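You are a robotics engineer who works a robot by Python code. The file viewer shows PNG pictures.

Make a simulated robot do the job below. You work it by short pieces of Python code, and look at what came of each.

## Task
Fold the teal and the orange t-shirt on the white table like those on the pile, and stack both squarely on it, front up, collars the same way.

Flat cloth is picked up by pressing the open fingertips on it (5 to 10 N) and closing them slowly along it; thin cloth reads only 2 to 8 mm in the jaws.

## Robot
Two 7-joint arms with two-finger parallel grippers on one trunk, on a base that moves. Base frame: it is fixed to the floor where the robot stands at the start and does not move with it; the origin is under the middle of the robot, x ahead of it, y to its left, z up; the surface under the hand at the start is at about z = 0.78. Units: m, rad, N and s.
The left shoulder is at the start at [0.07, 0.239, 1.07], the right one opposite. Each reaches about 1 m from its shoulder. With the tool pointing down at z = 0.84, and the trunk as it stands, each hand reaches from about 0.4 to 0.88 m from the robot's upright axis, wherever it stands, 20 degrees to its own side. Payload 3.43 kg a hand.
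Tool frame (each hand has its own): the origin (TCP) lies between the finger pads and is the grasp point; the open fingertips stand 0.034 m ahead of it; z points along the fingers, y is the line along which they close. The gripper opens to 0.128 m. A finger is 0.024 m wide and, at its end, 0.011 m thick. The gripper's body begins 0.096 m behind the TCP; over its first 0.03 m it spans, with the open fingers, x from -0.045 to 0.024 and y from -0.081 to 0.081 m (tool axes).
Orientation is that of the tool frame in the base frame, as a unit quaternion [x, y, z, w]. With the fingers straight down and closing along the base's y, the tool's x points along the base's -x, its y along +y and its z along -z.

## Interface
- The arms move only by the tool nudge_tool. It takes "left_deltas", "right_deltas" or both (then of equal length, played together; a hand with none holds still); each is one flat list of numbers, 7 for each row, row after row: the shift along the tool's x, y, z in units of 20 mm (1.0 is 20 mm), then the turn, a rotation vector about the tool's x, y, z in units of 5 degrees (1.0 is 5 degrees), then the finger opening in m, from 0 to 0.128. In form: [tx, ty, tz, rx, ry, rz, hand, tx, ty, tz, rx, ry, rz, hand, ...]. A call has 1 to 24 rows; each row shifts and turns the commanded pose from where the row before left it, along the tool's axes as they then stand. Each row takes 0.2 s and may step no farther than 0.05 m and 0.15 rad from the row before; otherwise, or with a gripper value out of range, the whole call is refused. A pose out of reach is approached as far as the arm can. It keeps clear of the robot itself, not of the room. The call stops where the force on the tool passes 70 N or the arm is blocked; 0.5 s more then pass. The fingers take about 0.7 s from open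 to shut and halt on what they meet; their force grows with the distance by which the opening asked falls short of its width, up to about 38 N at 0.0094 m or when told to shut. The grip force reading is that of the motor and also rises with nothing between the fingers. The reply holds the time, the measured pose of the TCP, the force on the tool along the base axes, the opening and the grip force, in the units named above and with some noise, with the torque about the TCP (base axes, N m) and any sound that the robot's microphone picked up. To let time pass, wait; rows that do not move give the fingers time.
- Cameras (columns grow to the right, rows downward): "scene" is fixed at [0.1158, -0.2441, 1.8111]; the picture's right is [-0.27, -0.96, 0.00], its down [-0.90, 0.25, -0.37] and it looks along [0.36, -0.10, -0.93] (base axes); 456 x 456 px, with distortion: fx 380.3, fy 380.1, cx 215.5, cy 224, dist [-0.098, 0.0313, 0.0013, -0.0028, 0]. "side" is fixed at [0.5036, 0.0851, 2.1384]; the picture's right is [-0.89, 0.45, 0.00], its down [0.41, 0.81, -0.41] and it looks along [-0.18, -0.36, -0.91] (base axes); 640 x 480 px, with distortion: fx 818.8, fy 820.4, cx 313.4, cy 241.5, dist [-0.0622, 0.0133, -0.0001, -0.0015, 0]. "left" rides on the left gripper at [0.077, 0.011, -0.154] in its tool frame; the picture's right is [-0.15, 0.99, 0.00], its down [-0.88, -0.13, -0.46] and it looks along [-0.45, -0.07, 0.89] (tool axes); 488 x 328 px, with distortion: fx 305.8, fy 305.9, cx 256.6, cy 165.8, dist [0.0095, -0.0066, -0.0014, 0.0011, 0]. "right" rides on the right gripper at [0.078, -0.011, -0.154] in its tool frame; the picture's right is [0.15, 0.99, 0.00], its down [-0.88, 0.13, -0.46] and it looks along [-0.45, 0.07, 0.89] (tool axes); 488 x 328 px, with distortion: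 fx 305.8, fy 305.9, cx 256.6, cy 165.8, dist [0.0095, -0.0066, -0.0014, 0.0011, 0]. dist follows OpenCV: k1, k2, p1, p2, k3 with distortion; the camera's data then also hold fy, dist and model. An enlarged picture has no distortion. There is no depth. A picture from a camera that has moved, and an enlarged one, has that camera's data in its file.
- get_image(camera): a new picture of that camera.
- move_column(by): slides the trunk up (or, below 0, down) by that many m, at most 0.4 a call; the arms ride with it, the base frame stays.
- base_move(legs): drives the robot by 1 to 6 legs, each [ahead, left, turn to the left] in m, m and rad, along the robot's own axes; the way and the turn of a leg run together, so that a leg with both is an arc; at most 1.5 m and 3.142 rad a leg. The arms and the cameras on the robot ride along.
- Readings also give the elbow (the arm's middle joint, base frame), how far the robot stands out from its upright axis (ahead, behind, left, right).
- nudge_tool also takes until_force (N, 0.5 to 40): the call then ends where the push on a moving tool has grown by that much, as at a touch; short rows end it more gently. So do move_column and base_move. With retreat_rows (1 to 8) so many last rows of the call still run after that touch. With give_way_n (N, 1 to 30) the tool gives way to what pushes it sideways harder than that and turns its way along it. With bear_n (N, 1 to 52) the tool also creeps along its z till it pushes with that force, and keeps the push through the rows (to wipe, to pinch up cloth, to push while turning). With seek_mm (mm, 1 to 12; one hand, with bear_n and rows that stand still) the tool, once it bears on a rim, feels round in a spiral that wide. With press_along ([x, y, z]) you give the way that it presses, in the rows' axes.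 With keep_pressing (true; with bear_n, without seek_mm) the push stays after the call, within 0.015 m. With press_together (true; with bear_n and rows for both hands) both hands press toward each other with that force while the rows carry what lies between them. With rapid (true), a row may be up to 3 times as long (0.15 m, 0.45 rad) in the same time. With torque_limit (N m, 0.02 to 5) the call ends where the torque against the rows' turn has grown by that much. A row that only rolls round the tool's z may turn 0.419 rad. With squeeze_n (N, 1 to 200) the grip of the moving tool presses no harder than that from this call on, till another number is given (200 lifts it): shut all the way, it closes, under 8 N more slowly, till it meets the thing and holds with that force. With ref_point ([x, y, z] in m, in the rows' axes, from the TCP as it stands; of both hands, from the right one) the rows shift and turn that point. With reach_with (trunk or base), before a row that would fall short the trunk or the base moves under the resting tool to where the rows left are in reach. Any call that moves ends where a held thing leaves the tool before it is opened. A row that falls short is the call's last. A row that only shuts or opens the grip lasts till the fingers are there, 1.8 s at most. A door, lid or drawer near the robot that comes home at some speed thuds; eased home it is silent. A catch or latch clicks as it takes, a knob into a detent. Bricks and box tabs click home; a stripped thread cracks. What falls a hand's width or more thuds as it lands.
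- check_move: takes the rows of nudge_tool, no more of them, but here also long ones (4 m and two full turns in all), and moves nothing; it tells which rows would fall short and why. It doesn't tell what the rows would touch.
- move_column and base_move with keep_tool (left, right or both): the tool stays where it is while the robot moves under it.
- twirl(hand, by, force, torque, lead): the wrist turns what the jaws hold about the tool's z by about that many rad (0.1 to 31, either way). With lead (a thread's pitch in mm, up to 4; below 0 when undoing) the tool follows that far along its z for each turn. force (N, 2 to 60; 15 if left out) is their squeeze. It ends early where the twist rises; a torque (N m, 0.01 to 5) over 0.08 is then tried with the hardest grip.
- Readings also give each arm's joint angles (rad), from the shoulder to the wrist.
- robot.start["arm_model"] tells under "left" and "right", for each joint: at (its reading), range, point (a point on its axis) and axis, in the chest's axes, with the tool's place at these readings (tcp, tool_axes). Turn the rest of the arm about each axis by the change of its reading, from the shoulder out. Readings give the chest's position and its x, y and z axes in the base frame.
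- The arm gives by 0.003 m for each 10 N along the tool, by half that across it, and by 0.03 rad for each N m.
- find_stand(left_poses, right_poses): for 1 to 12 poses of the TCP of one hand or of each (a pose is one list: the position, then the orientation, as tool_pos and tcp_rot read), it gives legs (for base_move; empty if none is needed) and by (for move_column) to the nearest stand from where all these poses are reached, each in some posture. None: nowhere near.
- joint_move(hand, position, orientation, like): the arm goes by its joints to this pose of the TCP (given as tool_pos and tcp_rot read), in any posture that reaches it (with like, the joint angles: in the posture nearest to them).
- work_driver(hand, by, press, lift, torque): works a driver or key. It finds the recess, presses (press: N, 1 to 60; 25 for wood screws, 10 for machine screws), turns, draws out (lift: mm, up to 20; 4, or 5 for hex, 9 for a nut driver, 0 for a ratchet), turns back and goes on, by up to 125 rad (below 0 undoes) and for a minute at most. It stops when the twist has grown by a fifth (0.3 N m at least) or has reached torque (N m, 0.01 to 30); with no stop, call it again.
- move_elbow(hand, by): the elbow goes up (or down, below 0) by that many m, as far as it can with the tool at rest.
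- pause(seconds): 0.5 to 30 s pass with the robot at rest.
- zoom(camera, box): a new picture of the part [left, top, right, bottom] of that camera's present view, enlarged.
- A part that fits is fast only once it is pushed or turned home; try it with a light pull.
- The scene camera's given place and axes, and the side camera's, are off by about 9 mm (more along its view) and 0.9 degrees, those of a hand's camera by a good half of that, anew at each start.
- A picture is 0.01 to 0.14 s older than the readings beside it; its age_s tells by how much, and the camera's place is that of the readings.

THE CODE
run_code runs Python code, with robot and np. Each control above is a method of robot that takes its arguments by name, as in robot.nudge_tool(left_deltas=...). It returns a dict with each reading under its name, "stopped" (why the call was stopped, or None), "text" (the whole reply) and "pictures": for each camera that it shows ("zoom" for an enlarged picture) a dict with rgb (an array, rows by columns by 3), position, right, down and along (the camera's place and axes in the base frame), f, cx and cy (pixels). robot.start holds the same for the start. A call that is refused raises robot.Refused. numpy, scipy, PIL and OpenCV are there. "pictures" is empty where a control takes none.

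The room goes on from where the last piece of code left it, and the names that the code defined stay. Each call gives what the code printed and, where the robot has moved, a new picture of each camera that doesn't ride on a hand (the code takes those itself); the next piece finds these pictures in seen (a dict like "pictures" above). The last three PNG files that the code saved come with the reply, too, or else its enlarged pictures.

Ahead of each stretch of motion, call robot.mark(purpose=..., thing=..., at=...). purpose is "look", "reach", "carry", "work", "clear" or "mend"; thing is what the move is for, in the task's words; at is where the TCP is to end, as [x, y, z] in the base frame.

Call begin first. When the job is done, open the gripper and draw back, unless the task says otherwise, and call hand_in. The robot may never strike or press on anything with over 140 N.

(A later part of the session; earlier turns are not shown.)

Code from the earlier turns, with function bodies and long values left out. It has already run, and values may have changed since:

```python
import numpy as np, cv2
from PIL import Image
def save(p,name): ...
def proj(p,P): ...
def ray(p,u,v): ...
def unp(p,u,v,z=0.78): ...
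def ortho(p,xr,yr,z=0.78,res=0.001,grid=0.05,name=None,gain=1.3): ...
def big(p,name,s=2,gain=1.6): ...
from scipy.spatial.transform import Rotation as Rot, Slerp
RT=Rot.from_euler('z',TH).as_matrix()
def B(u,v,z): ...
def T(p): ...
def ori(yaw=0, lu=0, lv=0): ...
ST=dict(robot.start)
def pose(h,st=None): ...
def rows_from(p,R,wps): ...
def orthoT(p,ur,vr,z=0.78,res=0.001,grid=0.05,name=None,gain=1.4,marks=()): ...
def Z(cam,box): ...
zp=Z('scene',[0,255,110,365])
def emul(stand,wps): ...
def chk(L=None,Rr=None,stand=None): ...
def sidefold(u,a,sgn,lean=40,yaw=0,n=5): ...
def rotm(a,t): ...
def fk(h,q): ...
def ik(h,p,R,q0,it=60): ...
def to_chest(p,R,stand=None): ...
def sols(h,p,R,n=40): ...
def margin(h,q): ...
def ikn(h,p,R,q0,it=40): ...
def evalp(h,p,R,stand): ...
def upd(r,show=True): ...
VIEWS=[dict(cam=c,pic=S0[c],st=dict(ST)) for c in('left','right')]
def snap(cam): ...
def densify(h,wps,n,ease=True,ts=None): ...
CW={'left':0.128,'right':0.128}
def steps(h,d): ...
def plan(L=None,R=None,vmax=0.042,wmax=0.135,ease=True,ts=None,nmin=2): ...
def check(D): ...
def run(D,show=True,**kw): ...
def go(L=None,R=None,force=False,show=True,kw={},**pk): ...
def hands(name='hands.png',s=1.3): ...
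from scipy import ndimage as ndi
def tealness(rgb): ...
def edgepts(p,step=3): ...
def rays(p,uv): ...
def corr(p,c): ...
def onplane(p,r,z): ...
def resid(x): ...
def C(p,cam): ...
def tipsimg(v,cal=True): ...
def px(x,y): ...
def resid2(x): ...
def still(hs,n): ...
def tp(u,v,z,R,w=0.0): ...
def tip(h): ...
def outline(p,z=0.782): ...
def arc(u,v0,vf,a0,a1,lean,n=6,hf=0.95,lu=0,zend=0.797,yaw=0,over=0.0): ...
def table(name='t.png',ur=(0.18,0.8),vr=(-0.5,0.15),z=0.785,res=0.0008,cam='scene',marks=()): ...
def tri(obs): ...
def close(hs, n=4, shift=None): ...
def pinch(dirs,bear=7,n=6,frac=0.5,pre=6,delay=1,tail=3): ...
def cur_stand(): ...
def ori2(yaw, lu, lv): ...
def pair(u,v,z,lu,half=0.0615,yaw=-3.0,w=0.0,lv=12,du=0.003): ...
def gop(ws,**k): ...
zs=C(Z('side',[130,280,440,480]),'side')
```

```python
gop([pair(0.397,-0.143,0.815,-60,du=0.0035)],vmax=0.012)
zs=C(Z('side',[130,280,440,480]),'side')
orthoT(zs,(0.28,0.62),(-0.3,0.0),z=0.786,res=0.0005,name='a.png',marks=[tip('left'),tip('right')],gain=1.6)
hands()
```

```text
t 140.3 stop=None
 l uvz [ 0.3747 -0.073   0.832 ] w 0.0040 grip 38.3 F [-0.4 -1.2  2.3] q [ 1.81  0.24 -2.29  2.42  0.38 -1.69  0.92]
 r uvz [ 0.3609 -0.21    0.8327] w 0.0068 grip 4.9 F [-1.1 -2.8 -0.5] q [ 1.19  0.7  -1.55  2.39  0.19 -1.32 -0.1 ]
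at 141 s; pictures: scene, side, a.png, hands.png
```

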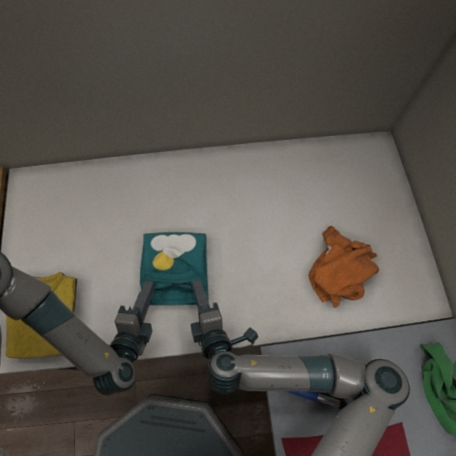

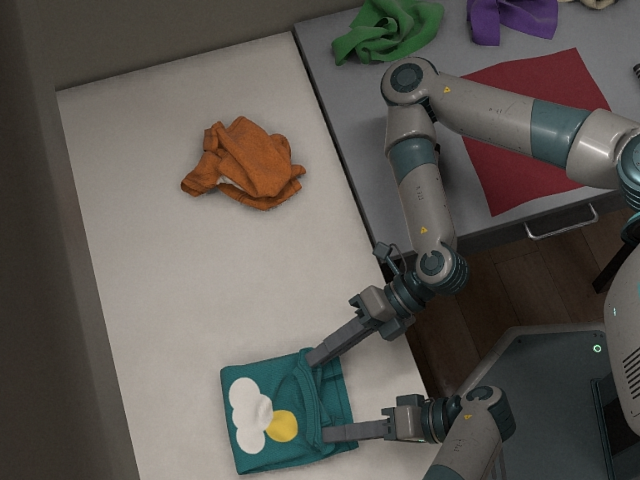

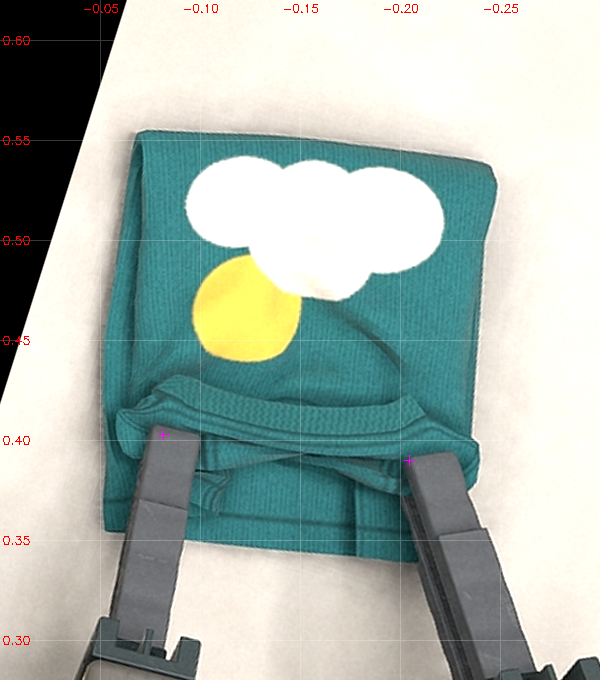

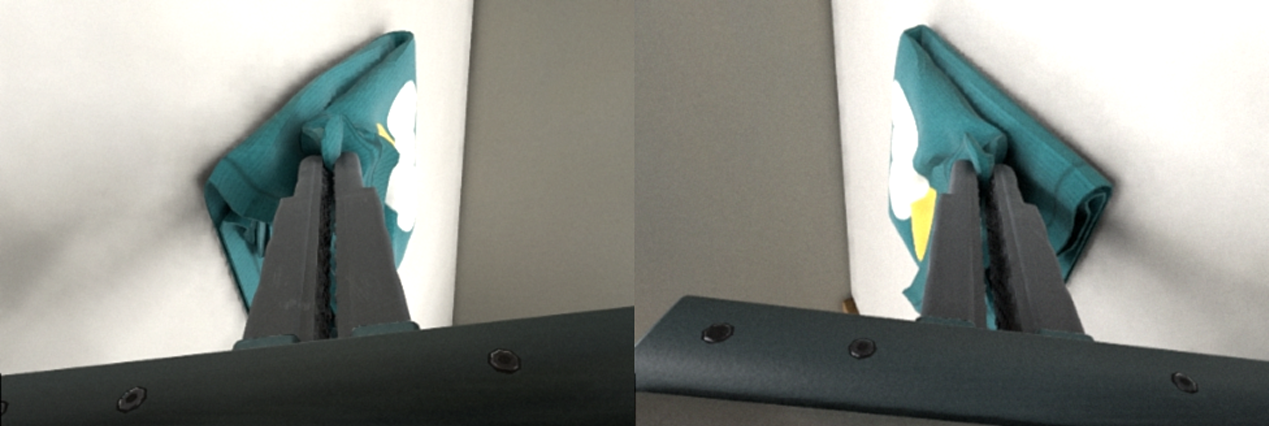

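```python
gop([pair(0.387,-0.142,0.813,-60,du=0.0035)],vmax=0.012,show=False)
robot.mark(purpose='clear',thing='teal t-shirt',at=list(B(0.38,-0.03,0.93)))
gop([pair(0.388,-0.142,0.824,-60,w=0.036),pair(0.365,-0.141,0.845,-52,half=0.068,w=0.04),pair(0.36,-0.141,0.885,-35,half=0.10,w=0.05),pair(0.38,-0.141,0.92,-20,half=0.15,w=0.06,lv=18)],ts=[0.25,0.5,0.75,1],nmin=14)
hands(); zz=table(ur=(0.2,0.65),vr=(-0.4,0.1),res=0.0006)
big(Z('side',[180,310,400,480]),'b.png',1.4,1.6)
```

```text
t 146.1 stop=None
 l uvz [0.3798 0.0204 0.9511] w 0.0601 grip 0.1 F [-0.7 -0.8  0.3] q [ 2.21  0.8  -2.07  2.27  1.52 -0.98  0.05]
 r uvz [ 0.3574 -0.3007  0.9504] w 0.0587 grip 0.1 F [-0.3 -1.3  0.3] q [ 1.59  0.82 -1.32  2.01  1.58 -1.35 -0.62]
at 146 s; pictures: scene, side, hands.png, t.png, b.png
```

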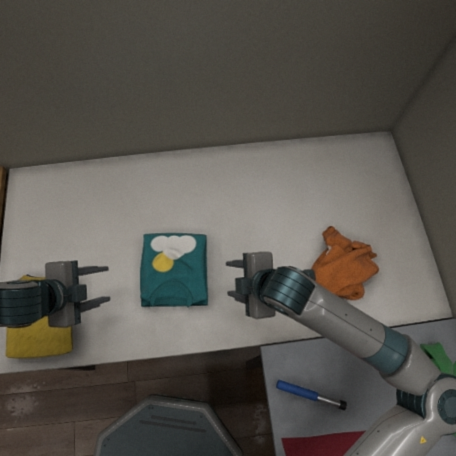

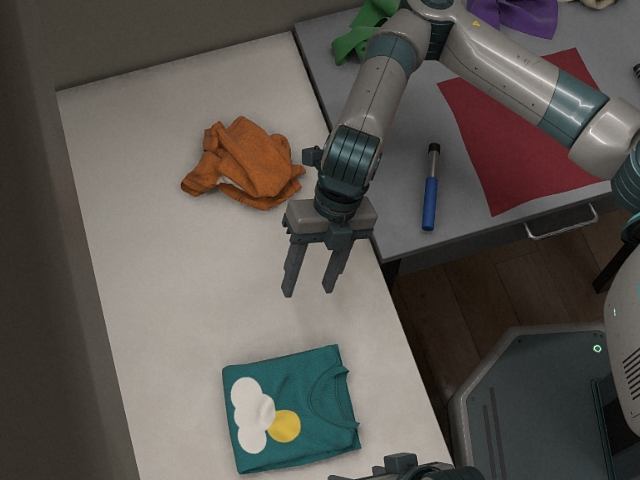

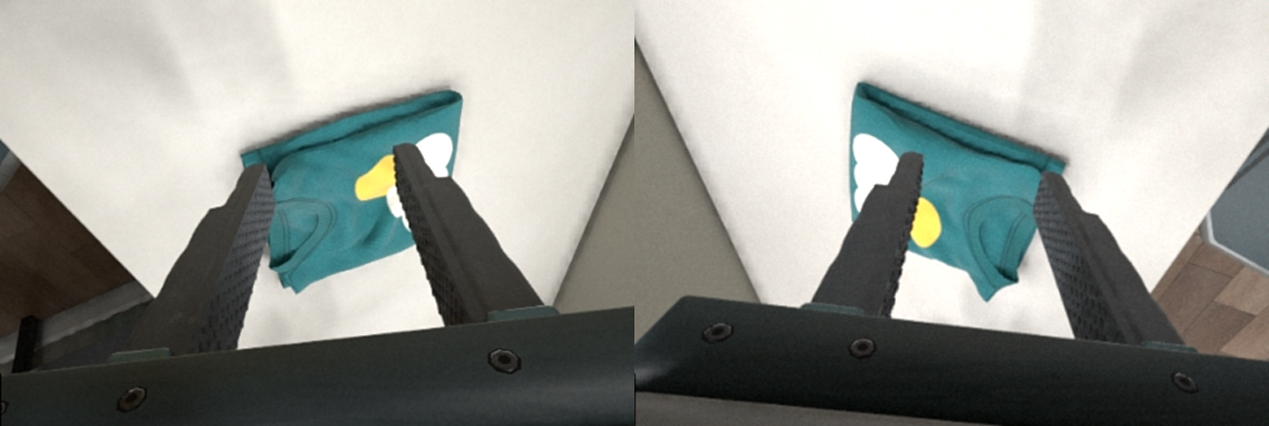

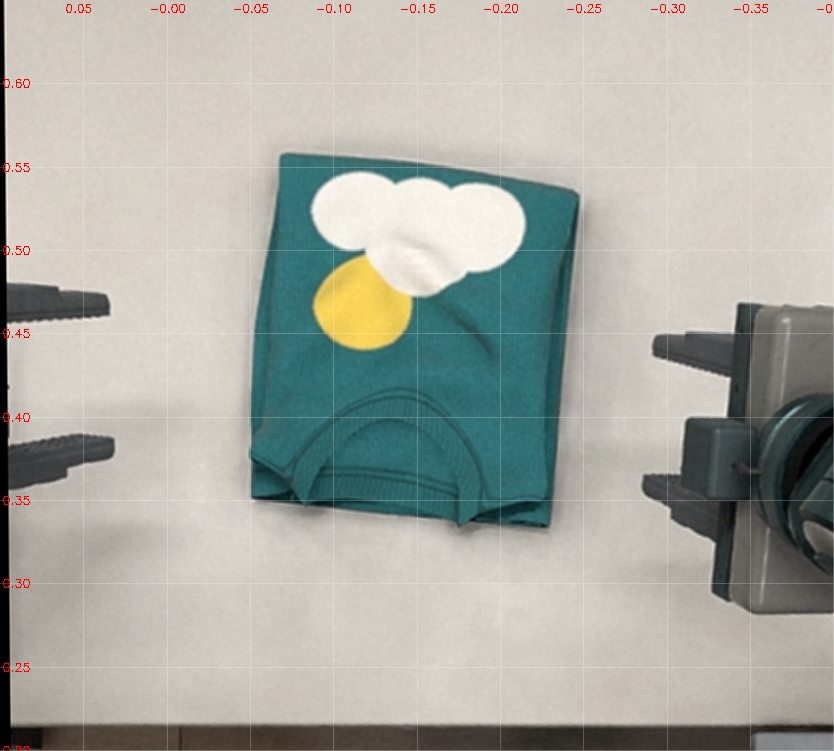

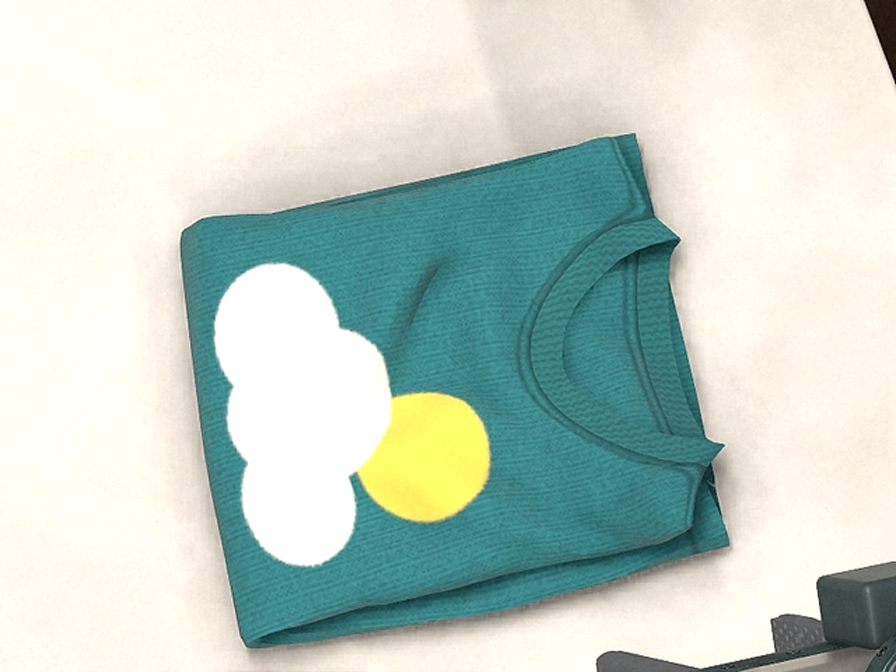

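```python
zs=C(Z('side',[180,310,400,480]),'side'); zc=C(Z('scene',[130,220,220,315]),'scene')
def blob(p,fn):
    m=fn(p['rgb'].astype(float)); lab,n=ndi.label(m); k=1+np.argmax(ndi.sum(m,lab,range(1,n+1))); y,x=ndi.center_of_mass(lab==k); return (x,y)
yel=lambda a:(a[...,0]>110)&(a[...,2]<0.5*a[...,0])
print('sun',tri([(zs,blob(zs,yel)),(zc,blob(zc,yel))]))
# pile height from earlier hand pictures
for i,v in enumerate(VIEWS):
    m=yel(v['pic']['rgb'].astype(float))&(v['pic']['rgb'][...,1]>0.7*v['pic']['rgb'][...,0])
    if m.sum()>1500: print(i,v['cam'],v['st']['t'],m.sum())
for st in [(-0.18,0.0,0,0),(-0.18,0.08,0,0),(-0.18,0.14,-5,0),(-0.15,0.1,-5,0)]:
    out=[]
    for pp in (pair(0.45,-0.05,0.79,0,yaw=0),pair(0.38,0.217,1.0,0,yaw=0),pair(0.28,0.217,1.0,0,yaw=0),pair(0.41,0.217,0.83,0,yaw=0)):
        out+=[evalp('left',*pp[0][:2],st)[1],evalp('right',*pp[1][:2],st)[1]]
    print(st,np.round(out,2))
```

```text
sun (array([ 0.4608, -0.1181,  0.8   ]), [0.0004, 0.0004])
5 right 11.3 7323
11 right 22.4 6898
13 right 24.7 1767
15 right 30.5 3389
(-0.18, 0.0, 0, 0) [0.76 0.78 0.55 0.45 0.44 0.48 0.7  0.45]
(-0.18, 0.08, 0, 0) [0.6  0.75 0.61 0.63 0.41 0.62 0.7  0.64]
(-0.18, 0.14, -5, 0) [0.59 0.75 0.64 0.65 0.35 0.59 0.63 0.65]
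(-0.15, 0.1, -5, 0) [0.7  0.75 0.55 0.59 0.26 0.57 0.52 0.59]
at 146 s; pictures: 256_zoom.png, 257_zoom.png
```

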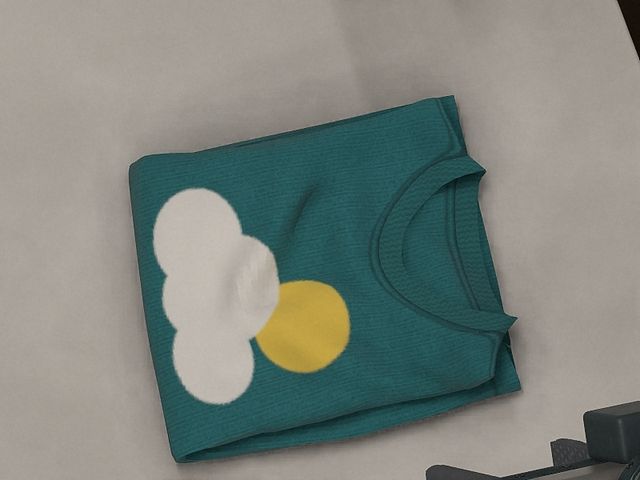

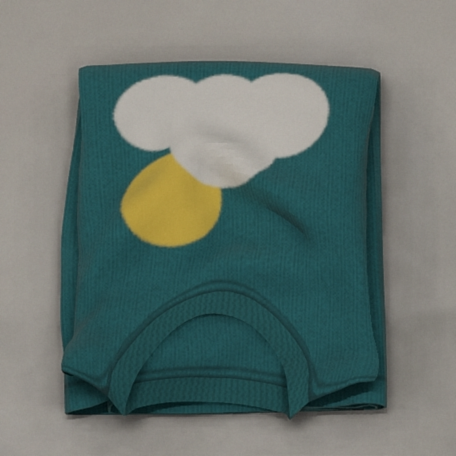

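```python
robot.mark(purpose='reach',thing='folded teal t-shirt',at=list(B(0.445,-0.149,0.835)))
go(L=[tp(0.43,-0.12,0.87,ori(-25,-3,4),0.1),tp(0.445,-0.149,0.835,ori(-5.5),0.1),tp(0.445,-0.149,0.806,ori(-5.5),0.1)],R=[tp(0.40,-0.33,0.92,ori2(88,-10,-18),0.055),tp(0.42,-0.35,0.92,ori2(90,-5,-18),0.055),tp(0.43,-0.36,0.92,ori2(90,0,-18),0.055)],ts=[0.6,0.85,1],nmin=12)
robot.mark(purpose='work',thing='folded teal t-shirt: turn it round',at=list(B(0.38,-0.05,0.825)))
r=upd(robot.nudge_tool(**still(('left',),8),bear_n=4))
def slide(h,u,v,dyaw,n,bear=4):
    p,R=pose(h); q=B(u,v,p[2]); wps=[]
    for s in np.arange(1,n+1)/n:
        s=0.6*s+0.4*(0.5-0.5*np.cos(np.pi*s))
        wps.append((p+(q-p)*s,Rot.from_euler('z',dyaw*s,degrees=True).as_matrix()@R,CW[h]))
    return upd(robot.nudge_tool(**{h+'_deltas':rows_from(p,R,wps)},bear_n=bear))
slide('left',0.435,-0.13,-40,8)
hands(); big(Z('side',[170,300,420,480]),'b.png',1.4,1.6)
```

```text
t 151.3 stop=None
 l uvz [ 0.4449 -0.15    0.8394] w 0.0990 grip 0.1 F [-0.7 -0.4  0.3] q [ 1.92  0.17 -2.12  1.48  2.   -1.15  1.27]
 r uvz [ 0.4299 -0.3716  0.9515] w 0.0558 grip 0.1 F [0.7 0.8 0. ] q [ 1.63  0.64 -1.36  1.37  1.84 -1.65 -1.04]
t 153.2 stop=None
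 l uvz [ 0.4448 -0.1497  0.8328] w 0.0990 grip 0.0 F [-0.2 -0.   1.1] q [ 1.92  0.17 -2.12  1.48  1.99 -1.14  1.28]
 r uvz [ 0.43   -0.3716  0.9522] w 0.0558 grip 0.1 F [0.3 0.1 0.4] q [ 1.63  0.64 -1.36  1.37  1.84 -1.65 -1.04]
t 155.5 stop=None
 l uvz [ 0.4355 -0.1305  0.8275] w 0.0990 grip 0.1 F [-0.2 -0.4  1.9] q [ 1.86  0.24 -2.03  1.55  1.88 -1.21  0.64]
 r uvz [ 0.4299 -0.3715  0.9523] w 0.0558 grip 0.1 F [0.6 0.8 0.6] q [ 1.63  0.64 -1.36  1.37  1.84 -1.65 -1.04]
at 155 s; pictures: scene, side, hands.png, b.png
```

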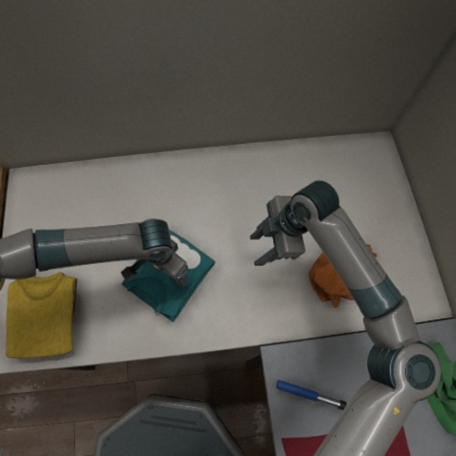

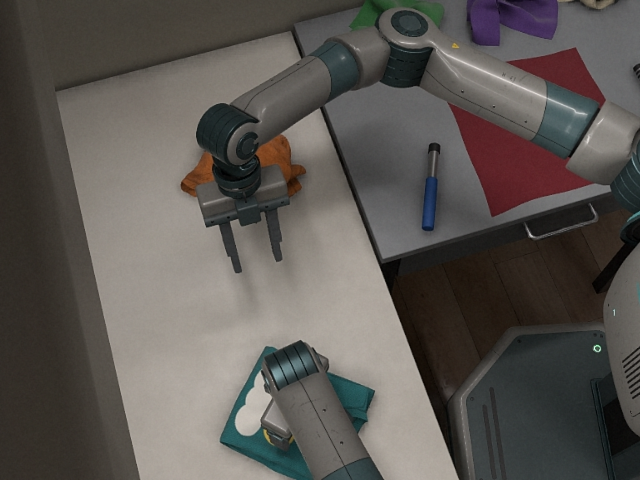

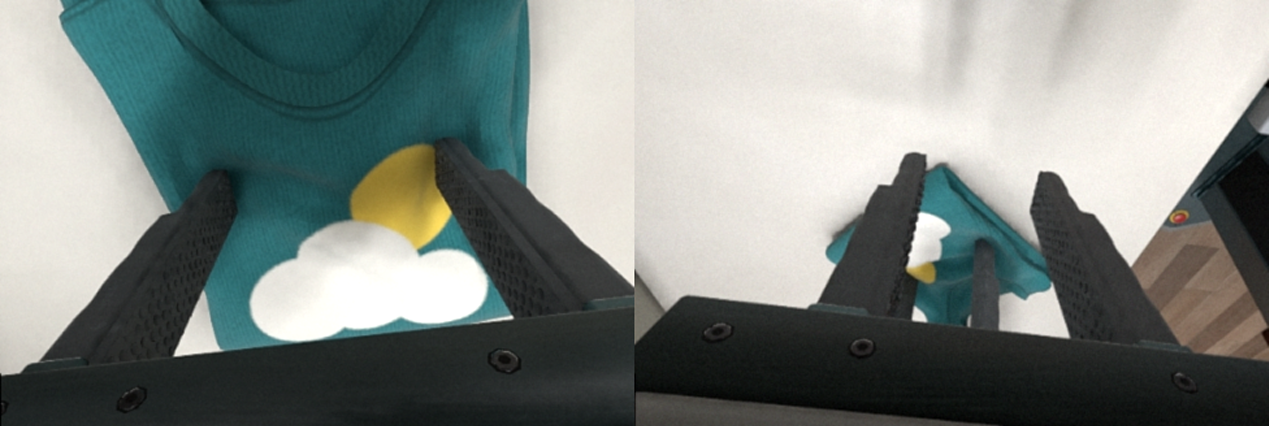

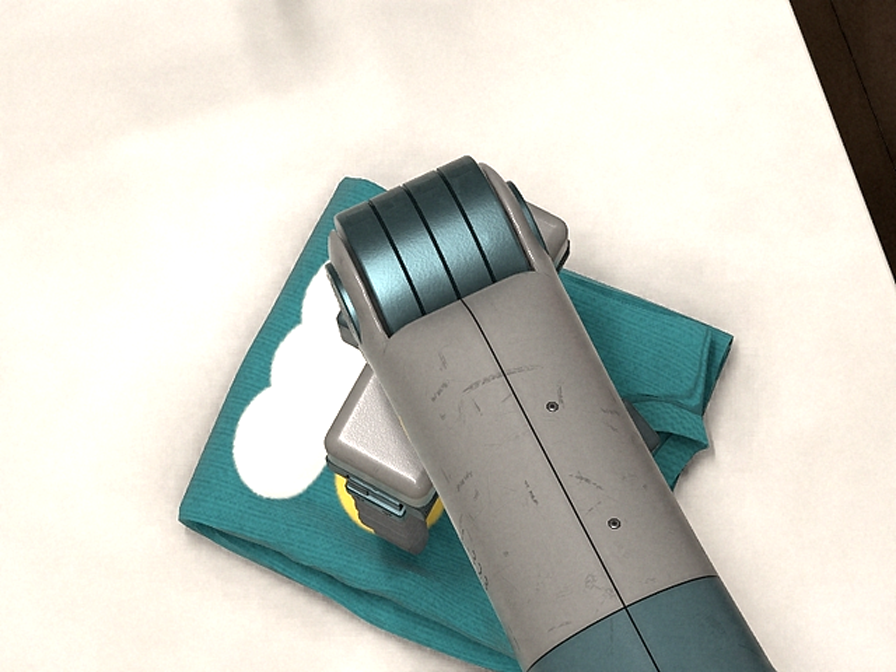

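```python
slide('left',0.38,-0.045,-134.5,22,bear=3)
t=tip('left'); Rn=pose('left')[1]
robot.mark(purpose='reach',thing='folded teal t-shirt, collar end',at=list(B(0.45,0.02,0.92)))
go(L=[tp(t[0],t[1],0.83,Rn,0.1),tp(0.41,0.02,0.89,ori2(-135,0,8),0.075),tp(0.44,0.06,0.90,ori2(-90,0,15),0.055)],ts=[0.22,0.6,1],nmin=12)
hands(); zz=table(ur=(0.2,0.6),vr=(-0.25,0.36),z=0.795,res=0.0006)
```

```text
t 160.4 stop=None
 l uvz [ 0.3799 -0.0446  0.8263] w 0.0990 grip 0.0 F [-0.1 -1.1  3. ] q [ 1.76  0.5  -1.83  1.91  1.66 -1.36 -1.52]
 r uvz [ 0.4299 -0.3708  0.9524] w 0.0558 grip 0.0 F [0.5 0.6 0.4] q [ 1.63  0.64 -1.36  1.36  1.84 -1.65 -1.04]
t 165.8 stop=None
 l uvz [0.4393 0.0692 0.9308] w 0.0551 grip 0.0 F [-1.4 -0.5  0.1] q [ 1.92  0.88 -1.8   1.89  1.88 -1.29 -0.36]
 r uvz [ 0.4302 -0.3701  0.9524] w 0.0558 grip 0.0 F [0.6 1.  0.8] q [ 1.63  0.64 -1.36  1.36  1.84 -1.65 -1.04]
at 166 s; pictures: scene, side, hands.png, t.png
```

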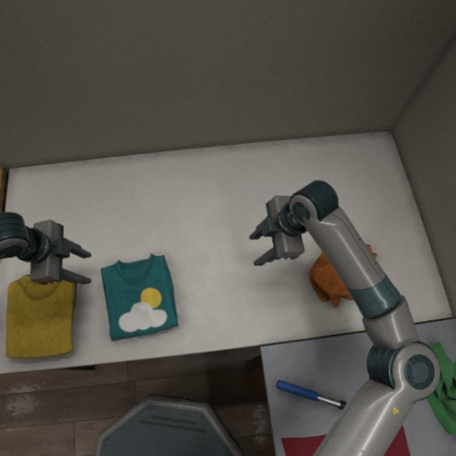

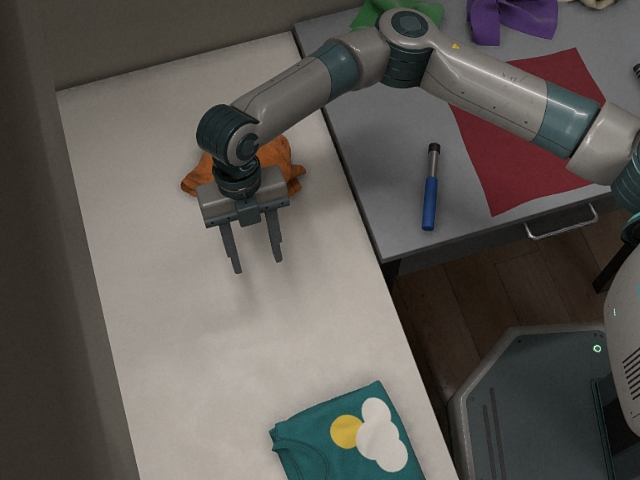

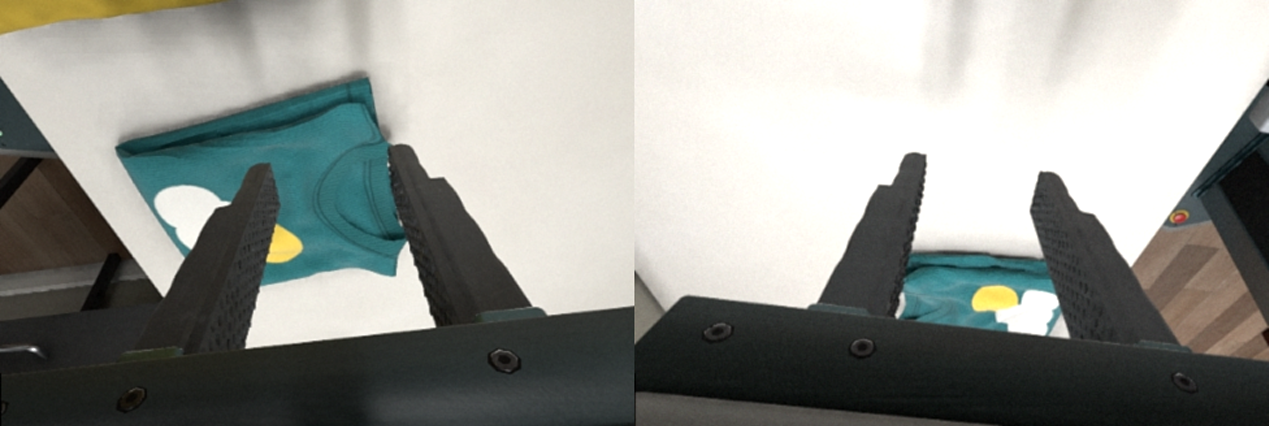

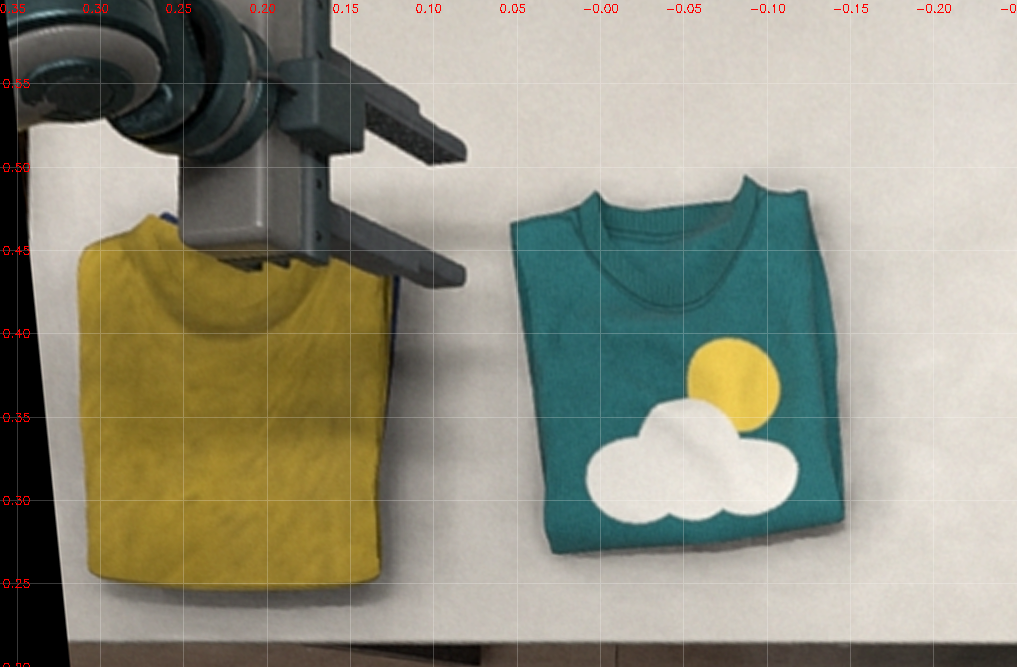

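```python
p11=C(VIEWS[11]['pic'],'right'); p5=C(VIEWS[5]['pic'],'right'); zpc=C(zp,'scene')
def crop(p,box,s,g=1.6): 
    return cv2.resize(np.clip(p['rgb'][box[1]:box[3],box[0]:box[2]]*g,0,255).astype(np.uint8),None,fx=s,fy=s,interpolation=cv2.INTER_CUBIC)
Image.fromarray(crop(p11,(330,60,488,260),4)).save('a.png')
rowsim=[]
for z in (0.81,0.82,0.83):
    rowsim.append(np.vstack([orthoT(p,(0.2,0.5),(0.08,0.34),z=z,res=0.0008,grid=0.05)[:370,:320] for p in (zpc,p11,p5)]))
Image.fromarray(np.hstack(rowsim)).save('b.png')
```

```text
at 166 s; pictures: a.png, b.png
```

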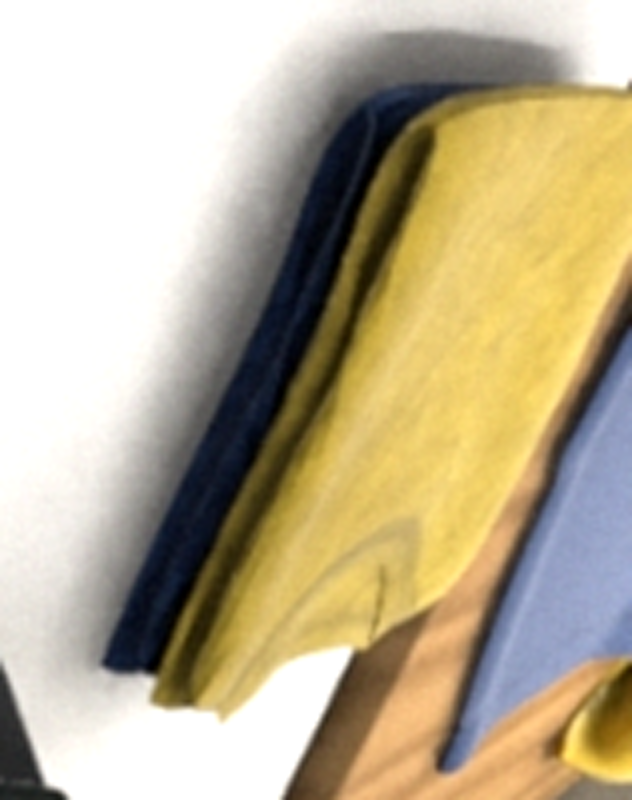

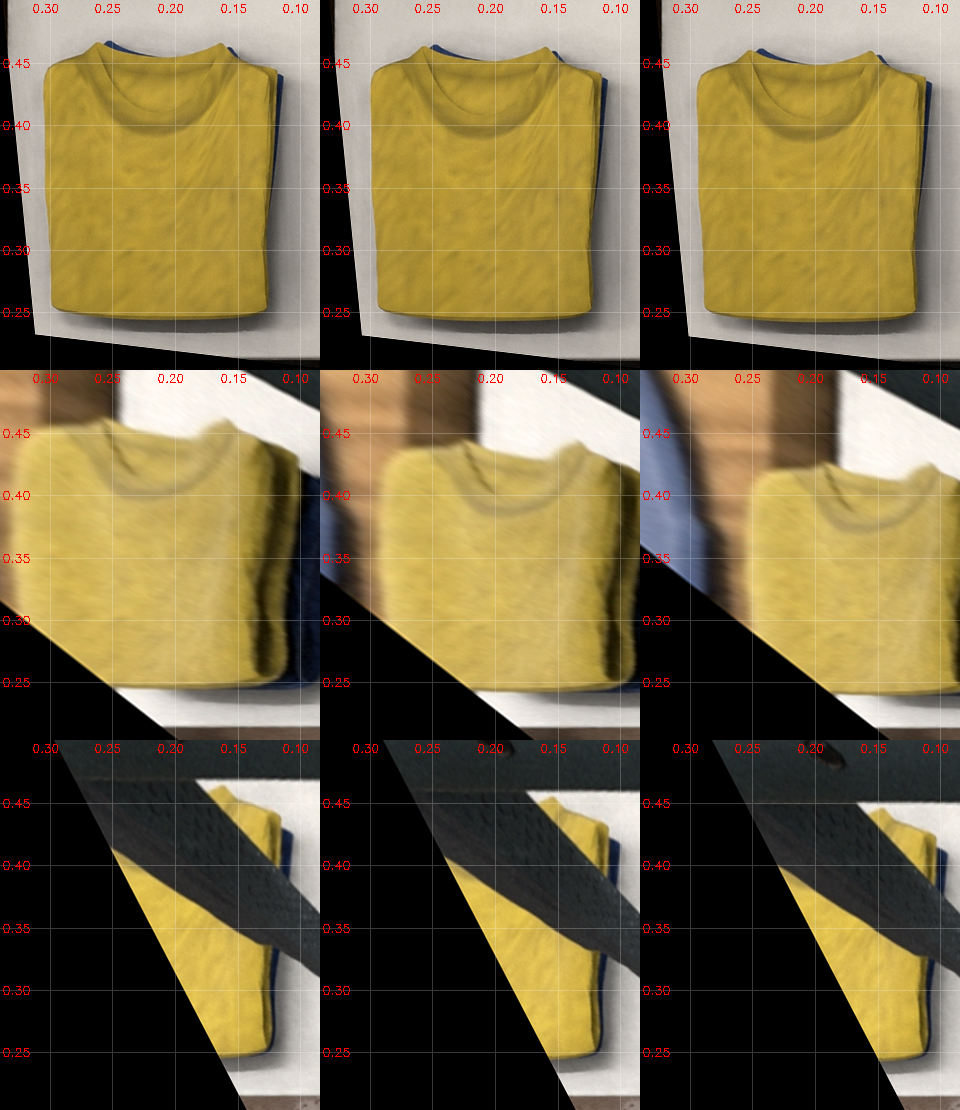

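```python
robot.mark(purpose='reach',thing='folded teal t-shirt, collar end',at=list(B(0.42,0.03,0.83)))
a=pair(0.428,-0.0405,0.845,0,half=0.072,yaw=6.3,w=0.05,du=0); b=pair(0.428,-0.0405,0.806,0,half=0.066,yaw=6.3,w=0.05,du=0)
go([tp(0.43,0.045,0.885,ori2(-86,0,14),0.05),a[0],b[0]],[tp(0.435,-0.16,0.885,ori2(95,0,-13),0.05),a[1],b[1]],ts=[0.55,0.8,1],nmin=12)
pl,pr=hands()
a=orthoT(C(pl,'left'),(0.36,0.5),(-0.05,0.09),z=0.797,res=0.0003,grid=0.02,gain=2,marks=[tip('left')])
b=orthoT(C(pr,'right'),(0.36,0.5),(-0.17,-0.03),z=0.797,res=0.0003,grid=0.02,gain=2,marks=[tip('right')])
Image.fromarray(np.hstack([a[:460,:460],b[:460,:460]])).save('a.png')
```

```text
t 169.7 stop=None
 l uvz [0.4211 0.0326 0.8397] w 0.0482 grip 0.0 F [-0.8 -0.3  0.5] q [ 1.84  0.77 -1.91  1.96  1.7  -1.15 -0.08]
 r uvz [ 0.4356 -0.1144  0.8387] w 0.0497 grip 0.1 F [0.3 0.6 0.9] q [ 1.54  0.23 -1.51  1.45  1.67 -1.47 -0.71]
at 170 s; pictures: scene, side, hands.png, a.png
```

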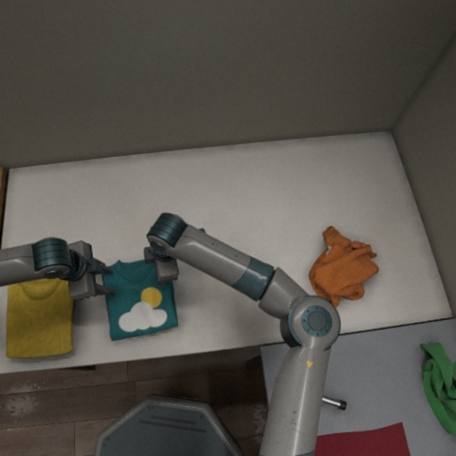

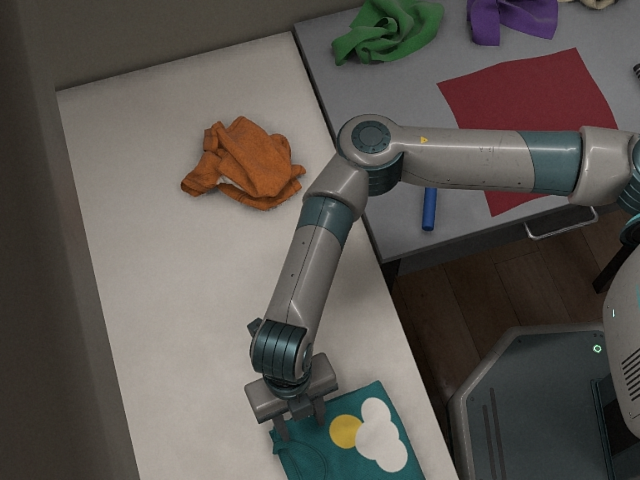

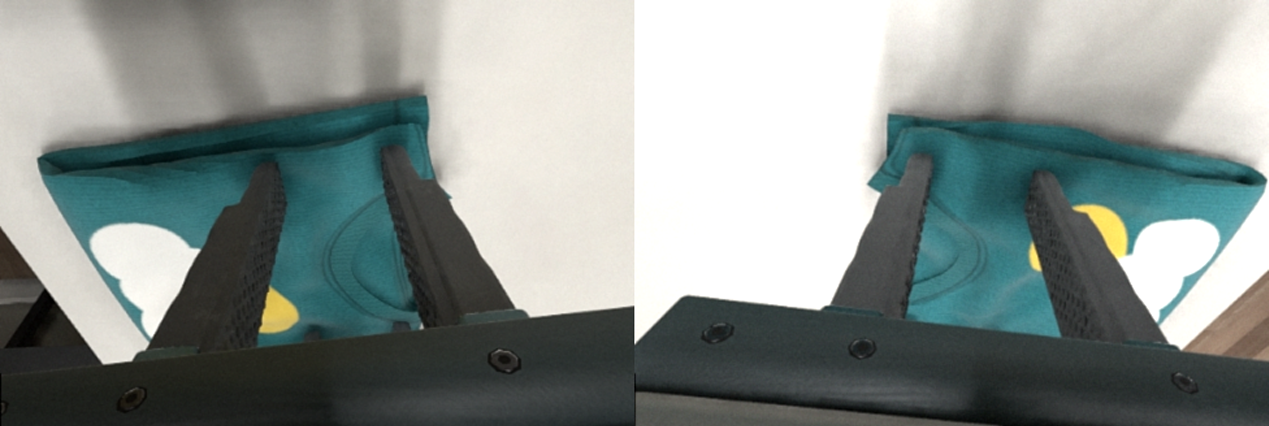

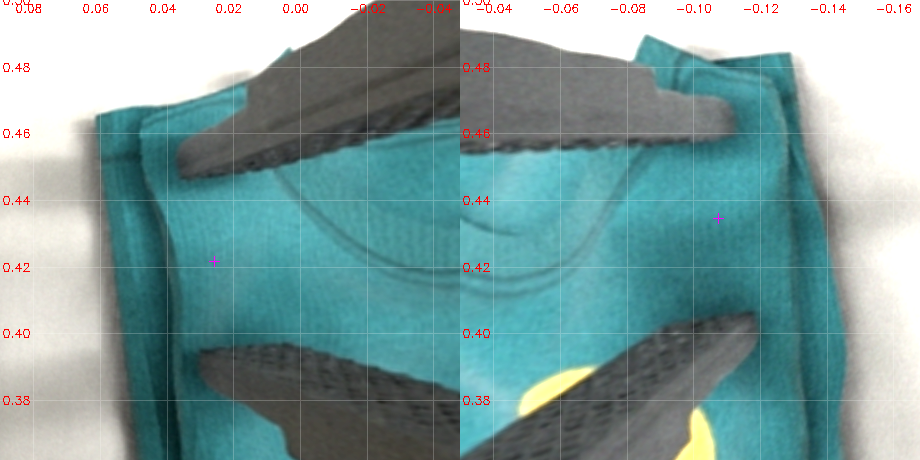

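```python
def pinch(dirs,bear=7,n=6,wlast=0.012,wfin=0.006,pre=6,tail=4,frac=0.5):
    kw={}
    for h,dv in dirs.items():
        p,R=pose(h); w0=CW[h]; rows=[0,0,0,0,0,0,w0]*pre
        sh=np.zeros(3) if dv is None else R.T@(RT@np.array(dv,float))*(w0-wfin)*frac/(n+1)/0.02
        sh[2]=0
        for i in range(n+1+tail):
            w=w0+(wlast-w0)*(i+1)/n if i<n else 0.0
            rows+=list(map(float,sh if i<=n else np.zeros(3)))+[0,0,0,float(w)]
        kw[h+'_deltas']=rows
    r=upd(robot.nudge_tool(**kw,bear_n=bear))
    for h in dirs: CW[h]=0.0
    return r
robot.mark(purpose='carry',thing='folded teal t-shirt',at=list(B(0.38,0.212,0.86)))
d=(-0.994,-0.11,0)
r=pinch({'left':d,'right':d},bear=8,n=6,wlast=0.02,wfin=0.013,pre=11)
tl,tr=tip('left'),tip('right'); print(tl,tr)
HALF=np.linalg.norm((tl-tr)[:2])/2; mid=(tl+tr)/2; YAW=np.degrees(np.arctan2(-(tl-tr)[0],(tl-tr)[1])); print(HALF,mid,YAW)
if min(ST['left_width'],ST['right_width'])>0.005:
    gop([pair(mid[0],mid[1],0.855,0,half=HALF,yaw=YAW,du=0)],vmax=0.016)
hands()
big(Z('scene',[80,230,210,360]),'b.png',1.6,1.6)
```

```text
t 174.3 stop=None
 l uvz [0.4039 0.0263 0.8248] w 0.0104 grip 35.8 F [0.8 0.2 8.9] q [ 1.81  0.77 -1.92  2.01  1.64 -1.13 -0.  ]
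 r uvz [ 0.4173 -0.112   0.8241] w 0.0083 grip 18.9 F [ 2.7 -0.1  7.7] q [ 1.52  0.25 -1.51  1.53  1.64 -1.44 -0.67]
[0.40489472 0.01920984 0.79156486] [ 0.41653843 -0.10492464  0.79085565]
0.06233968197910674 [ 0.41071657 -0.0428574   0.79121026] 5.358614621157407
t 176.1 stop=None
 l uvz [0.4032 0.0261 0.8847] w 0.0101 grip 34.8 F [-0.7 -0.5 -0.2] q [ 1.9   0.77 -1.86  2.    1.76 -1.21 -0.05]
 r uvz [ 0.4172 -0.1121  0.885 ] w 0.0079 grip 16.2 F [0.1 0.3 0.6] q [ 1.59  0.24 -1.46  1.52  1.71 -1.53 -0.63]
  off left [-0.001  -0.0001 -0.0036] 0.1
  off right [-0.     -0.0002 -0.0033] 0.7
at 177 s; pictures: scene, side, hands.png, b.png
```

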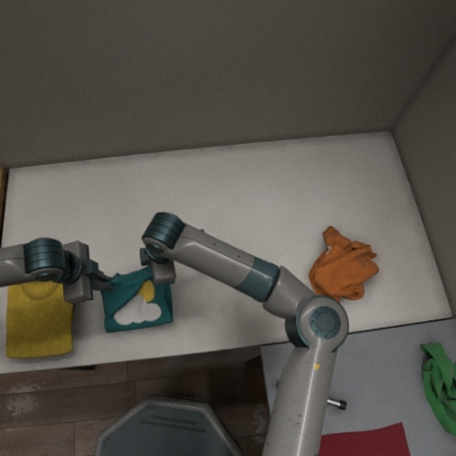

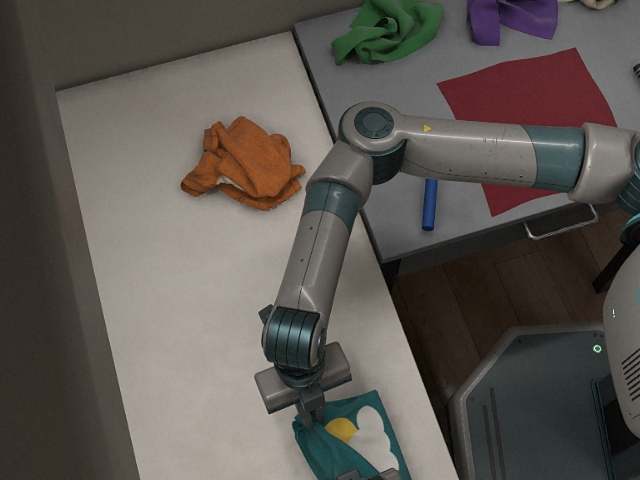

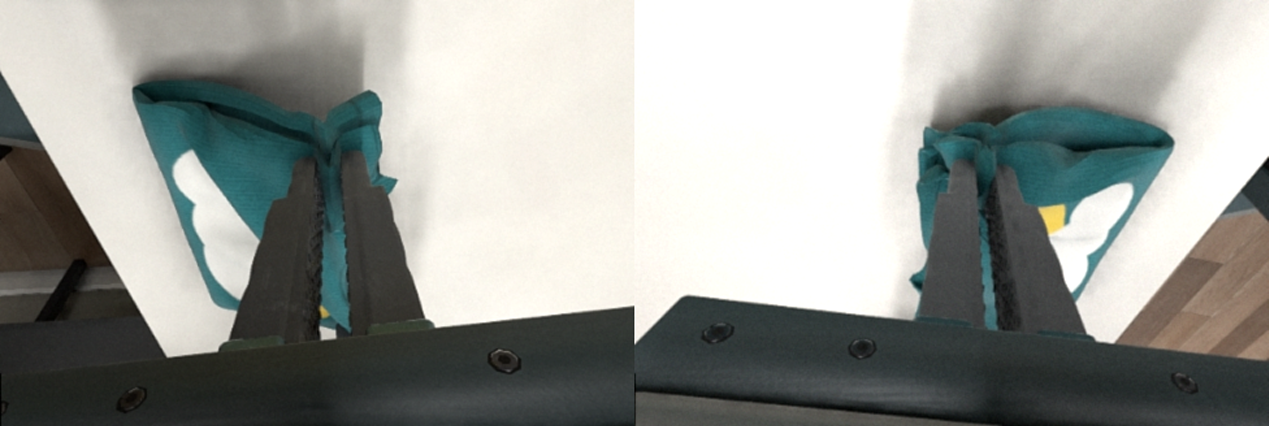

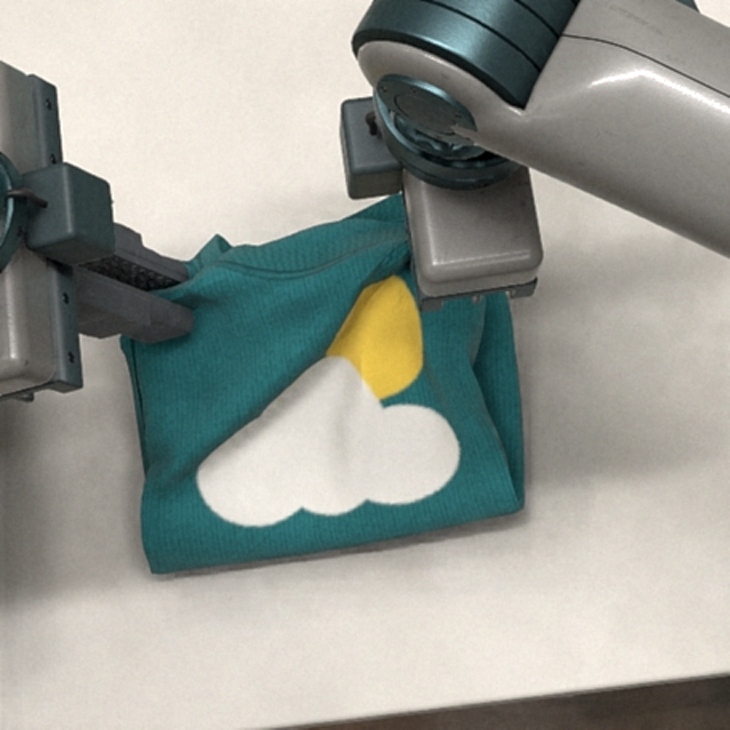

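```python
ws=[pair(0.39,-0.04,0.93,0,half=HALF,yaw=5,du=0),pair(0.36,0.02,0.975,5,half=HALF,yaw=4,du=0),pair(0.325,0.15,0.978,12,half=HALF,yaw=1,du=0),pair(0.315,0.212,0.97,15,half=HALF,yaw=0,du=0)]
fin=[pair(0.36,0.212,0.89,8,half=HALF,yaw=0,du=0),pair(0.385,0.212,0.83,0,half=HALF,yaw=0,du=0)]
c=chk([w[0] for w in ws+fin],[w[1] for w in ws+fin]); print(c)
print([round(evalp(h,*w[i][:2],cur_stand())[1],2) for w in ws+fin for i,h in enumerate(('left','right'))])
if c=='every row is in reach':
    gop(ws,vmax=0.028)
    hands(); big(Z('scene',[0,210,150,370]),'b.png',1.7,1.6)
```

```text
every row is in reach
[np.float64(0.51), np.float64(0.66), np.float64(0.49), np.float64(0.54), np.float64(0.45), np.float64(0.28), np.float64(0.33), np.float64(0.14), np.float64(0.48), np.float64(0.13), np.float64(0.45), np.float64(0.15)]
t 180.8 stop=None
 l uvz [0.3245 0.2818 1.0025] w 0.0101 grip 34.3 F [-1.3 -0.4 -0.8] q [ 2.11  1.3  -1.75  1.97  2.18 -1.8  -0.52]
 r uvz [0.3228 0.1425 1.0019] w 0.0076 grip 16.0 F [1.3 0.4 0.5] q [ 1.78 -0.27 -1.37  1.2   2.01 -1.64 -0.25]
at 181 s; pictures: scene, side, hands.png, b.png
```

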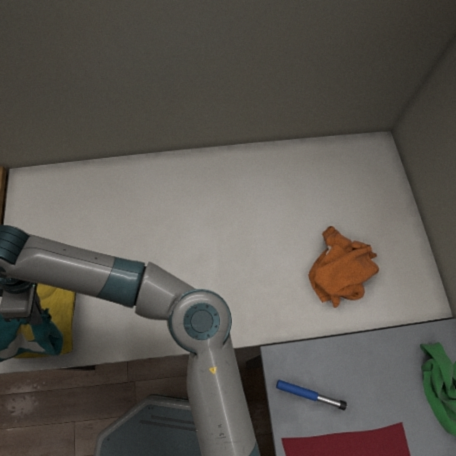

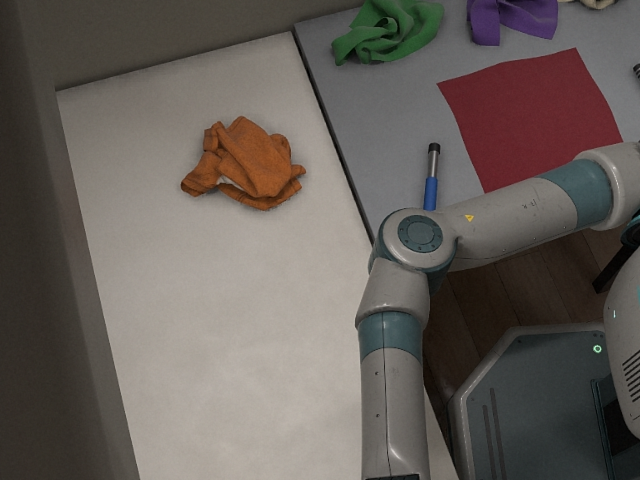

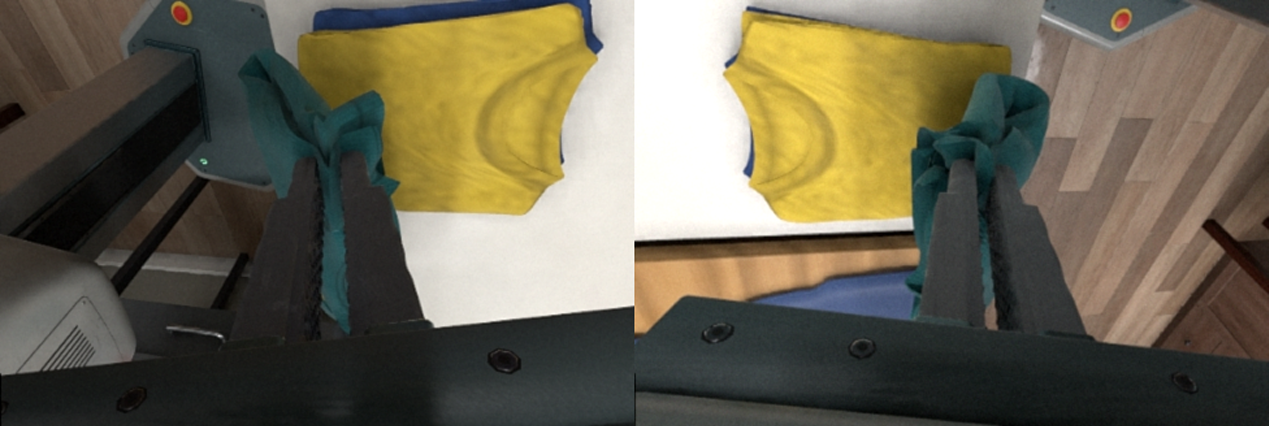

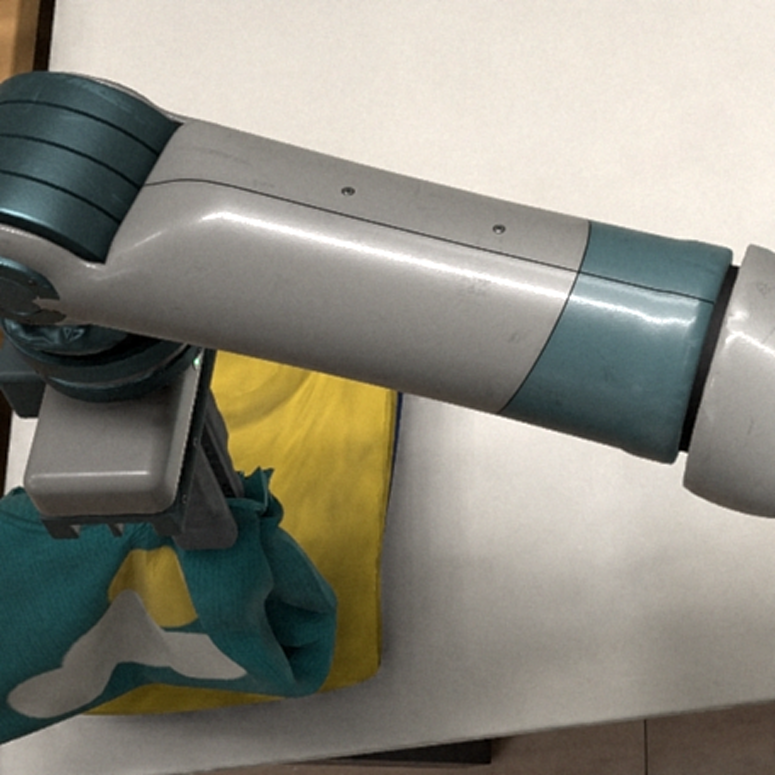

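```python
zl=C(Z('left',[150,10,350,170]),'left'); zr=C(Z('right',[180,30,380,190]),'right'); zc=C(Z('scene',[0,290,90,380]),'scene')
big(zl,'a.png',1.7,2); big(zr,'b.png',1.7,2); big(zc,'c.png',1.6,2)
```

```text
at 181 s; pictures: a.png, b.png, c.png
```

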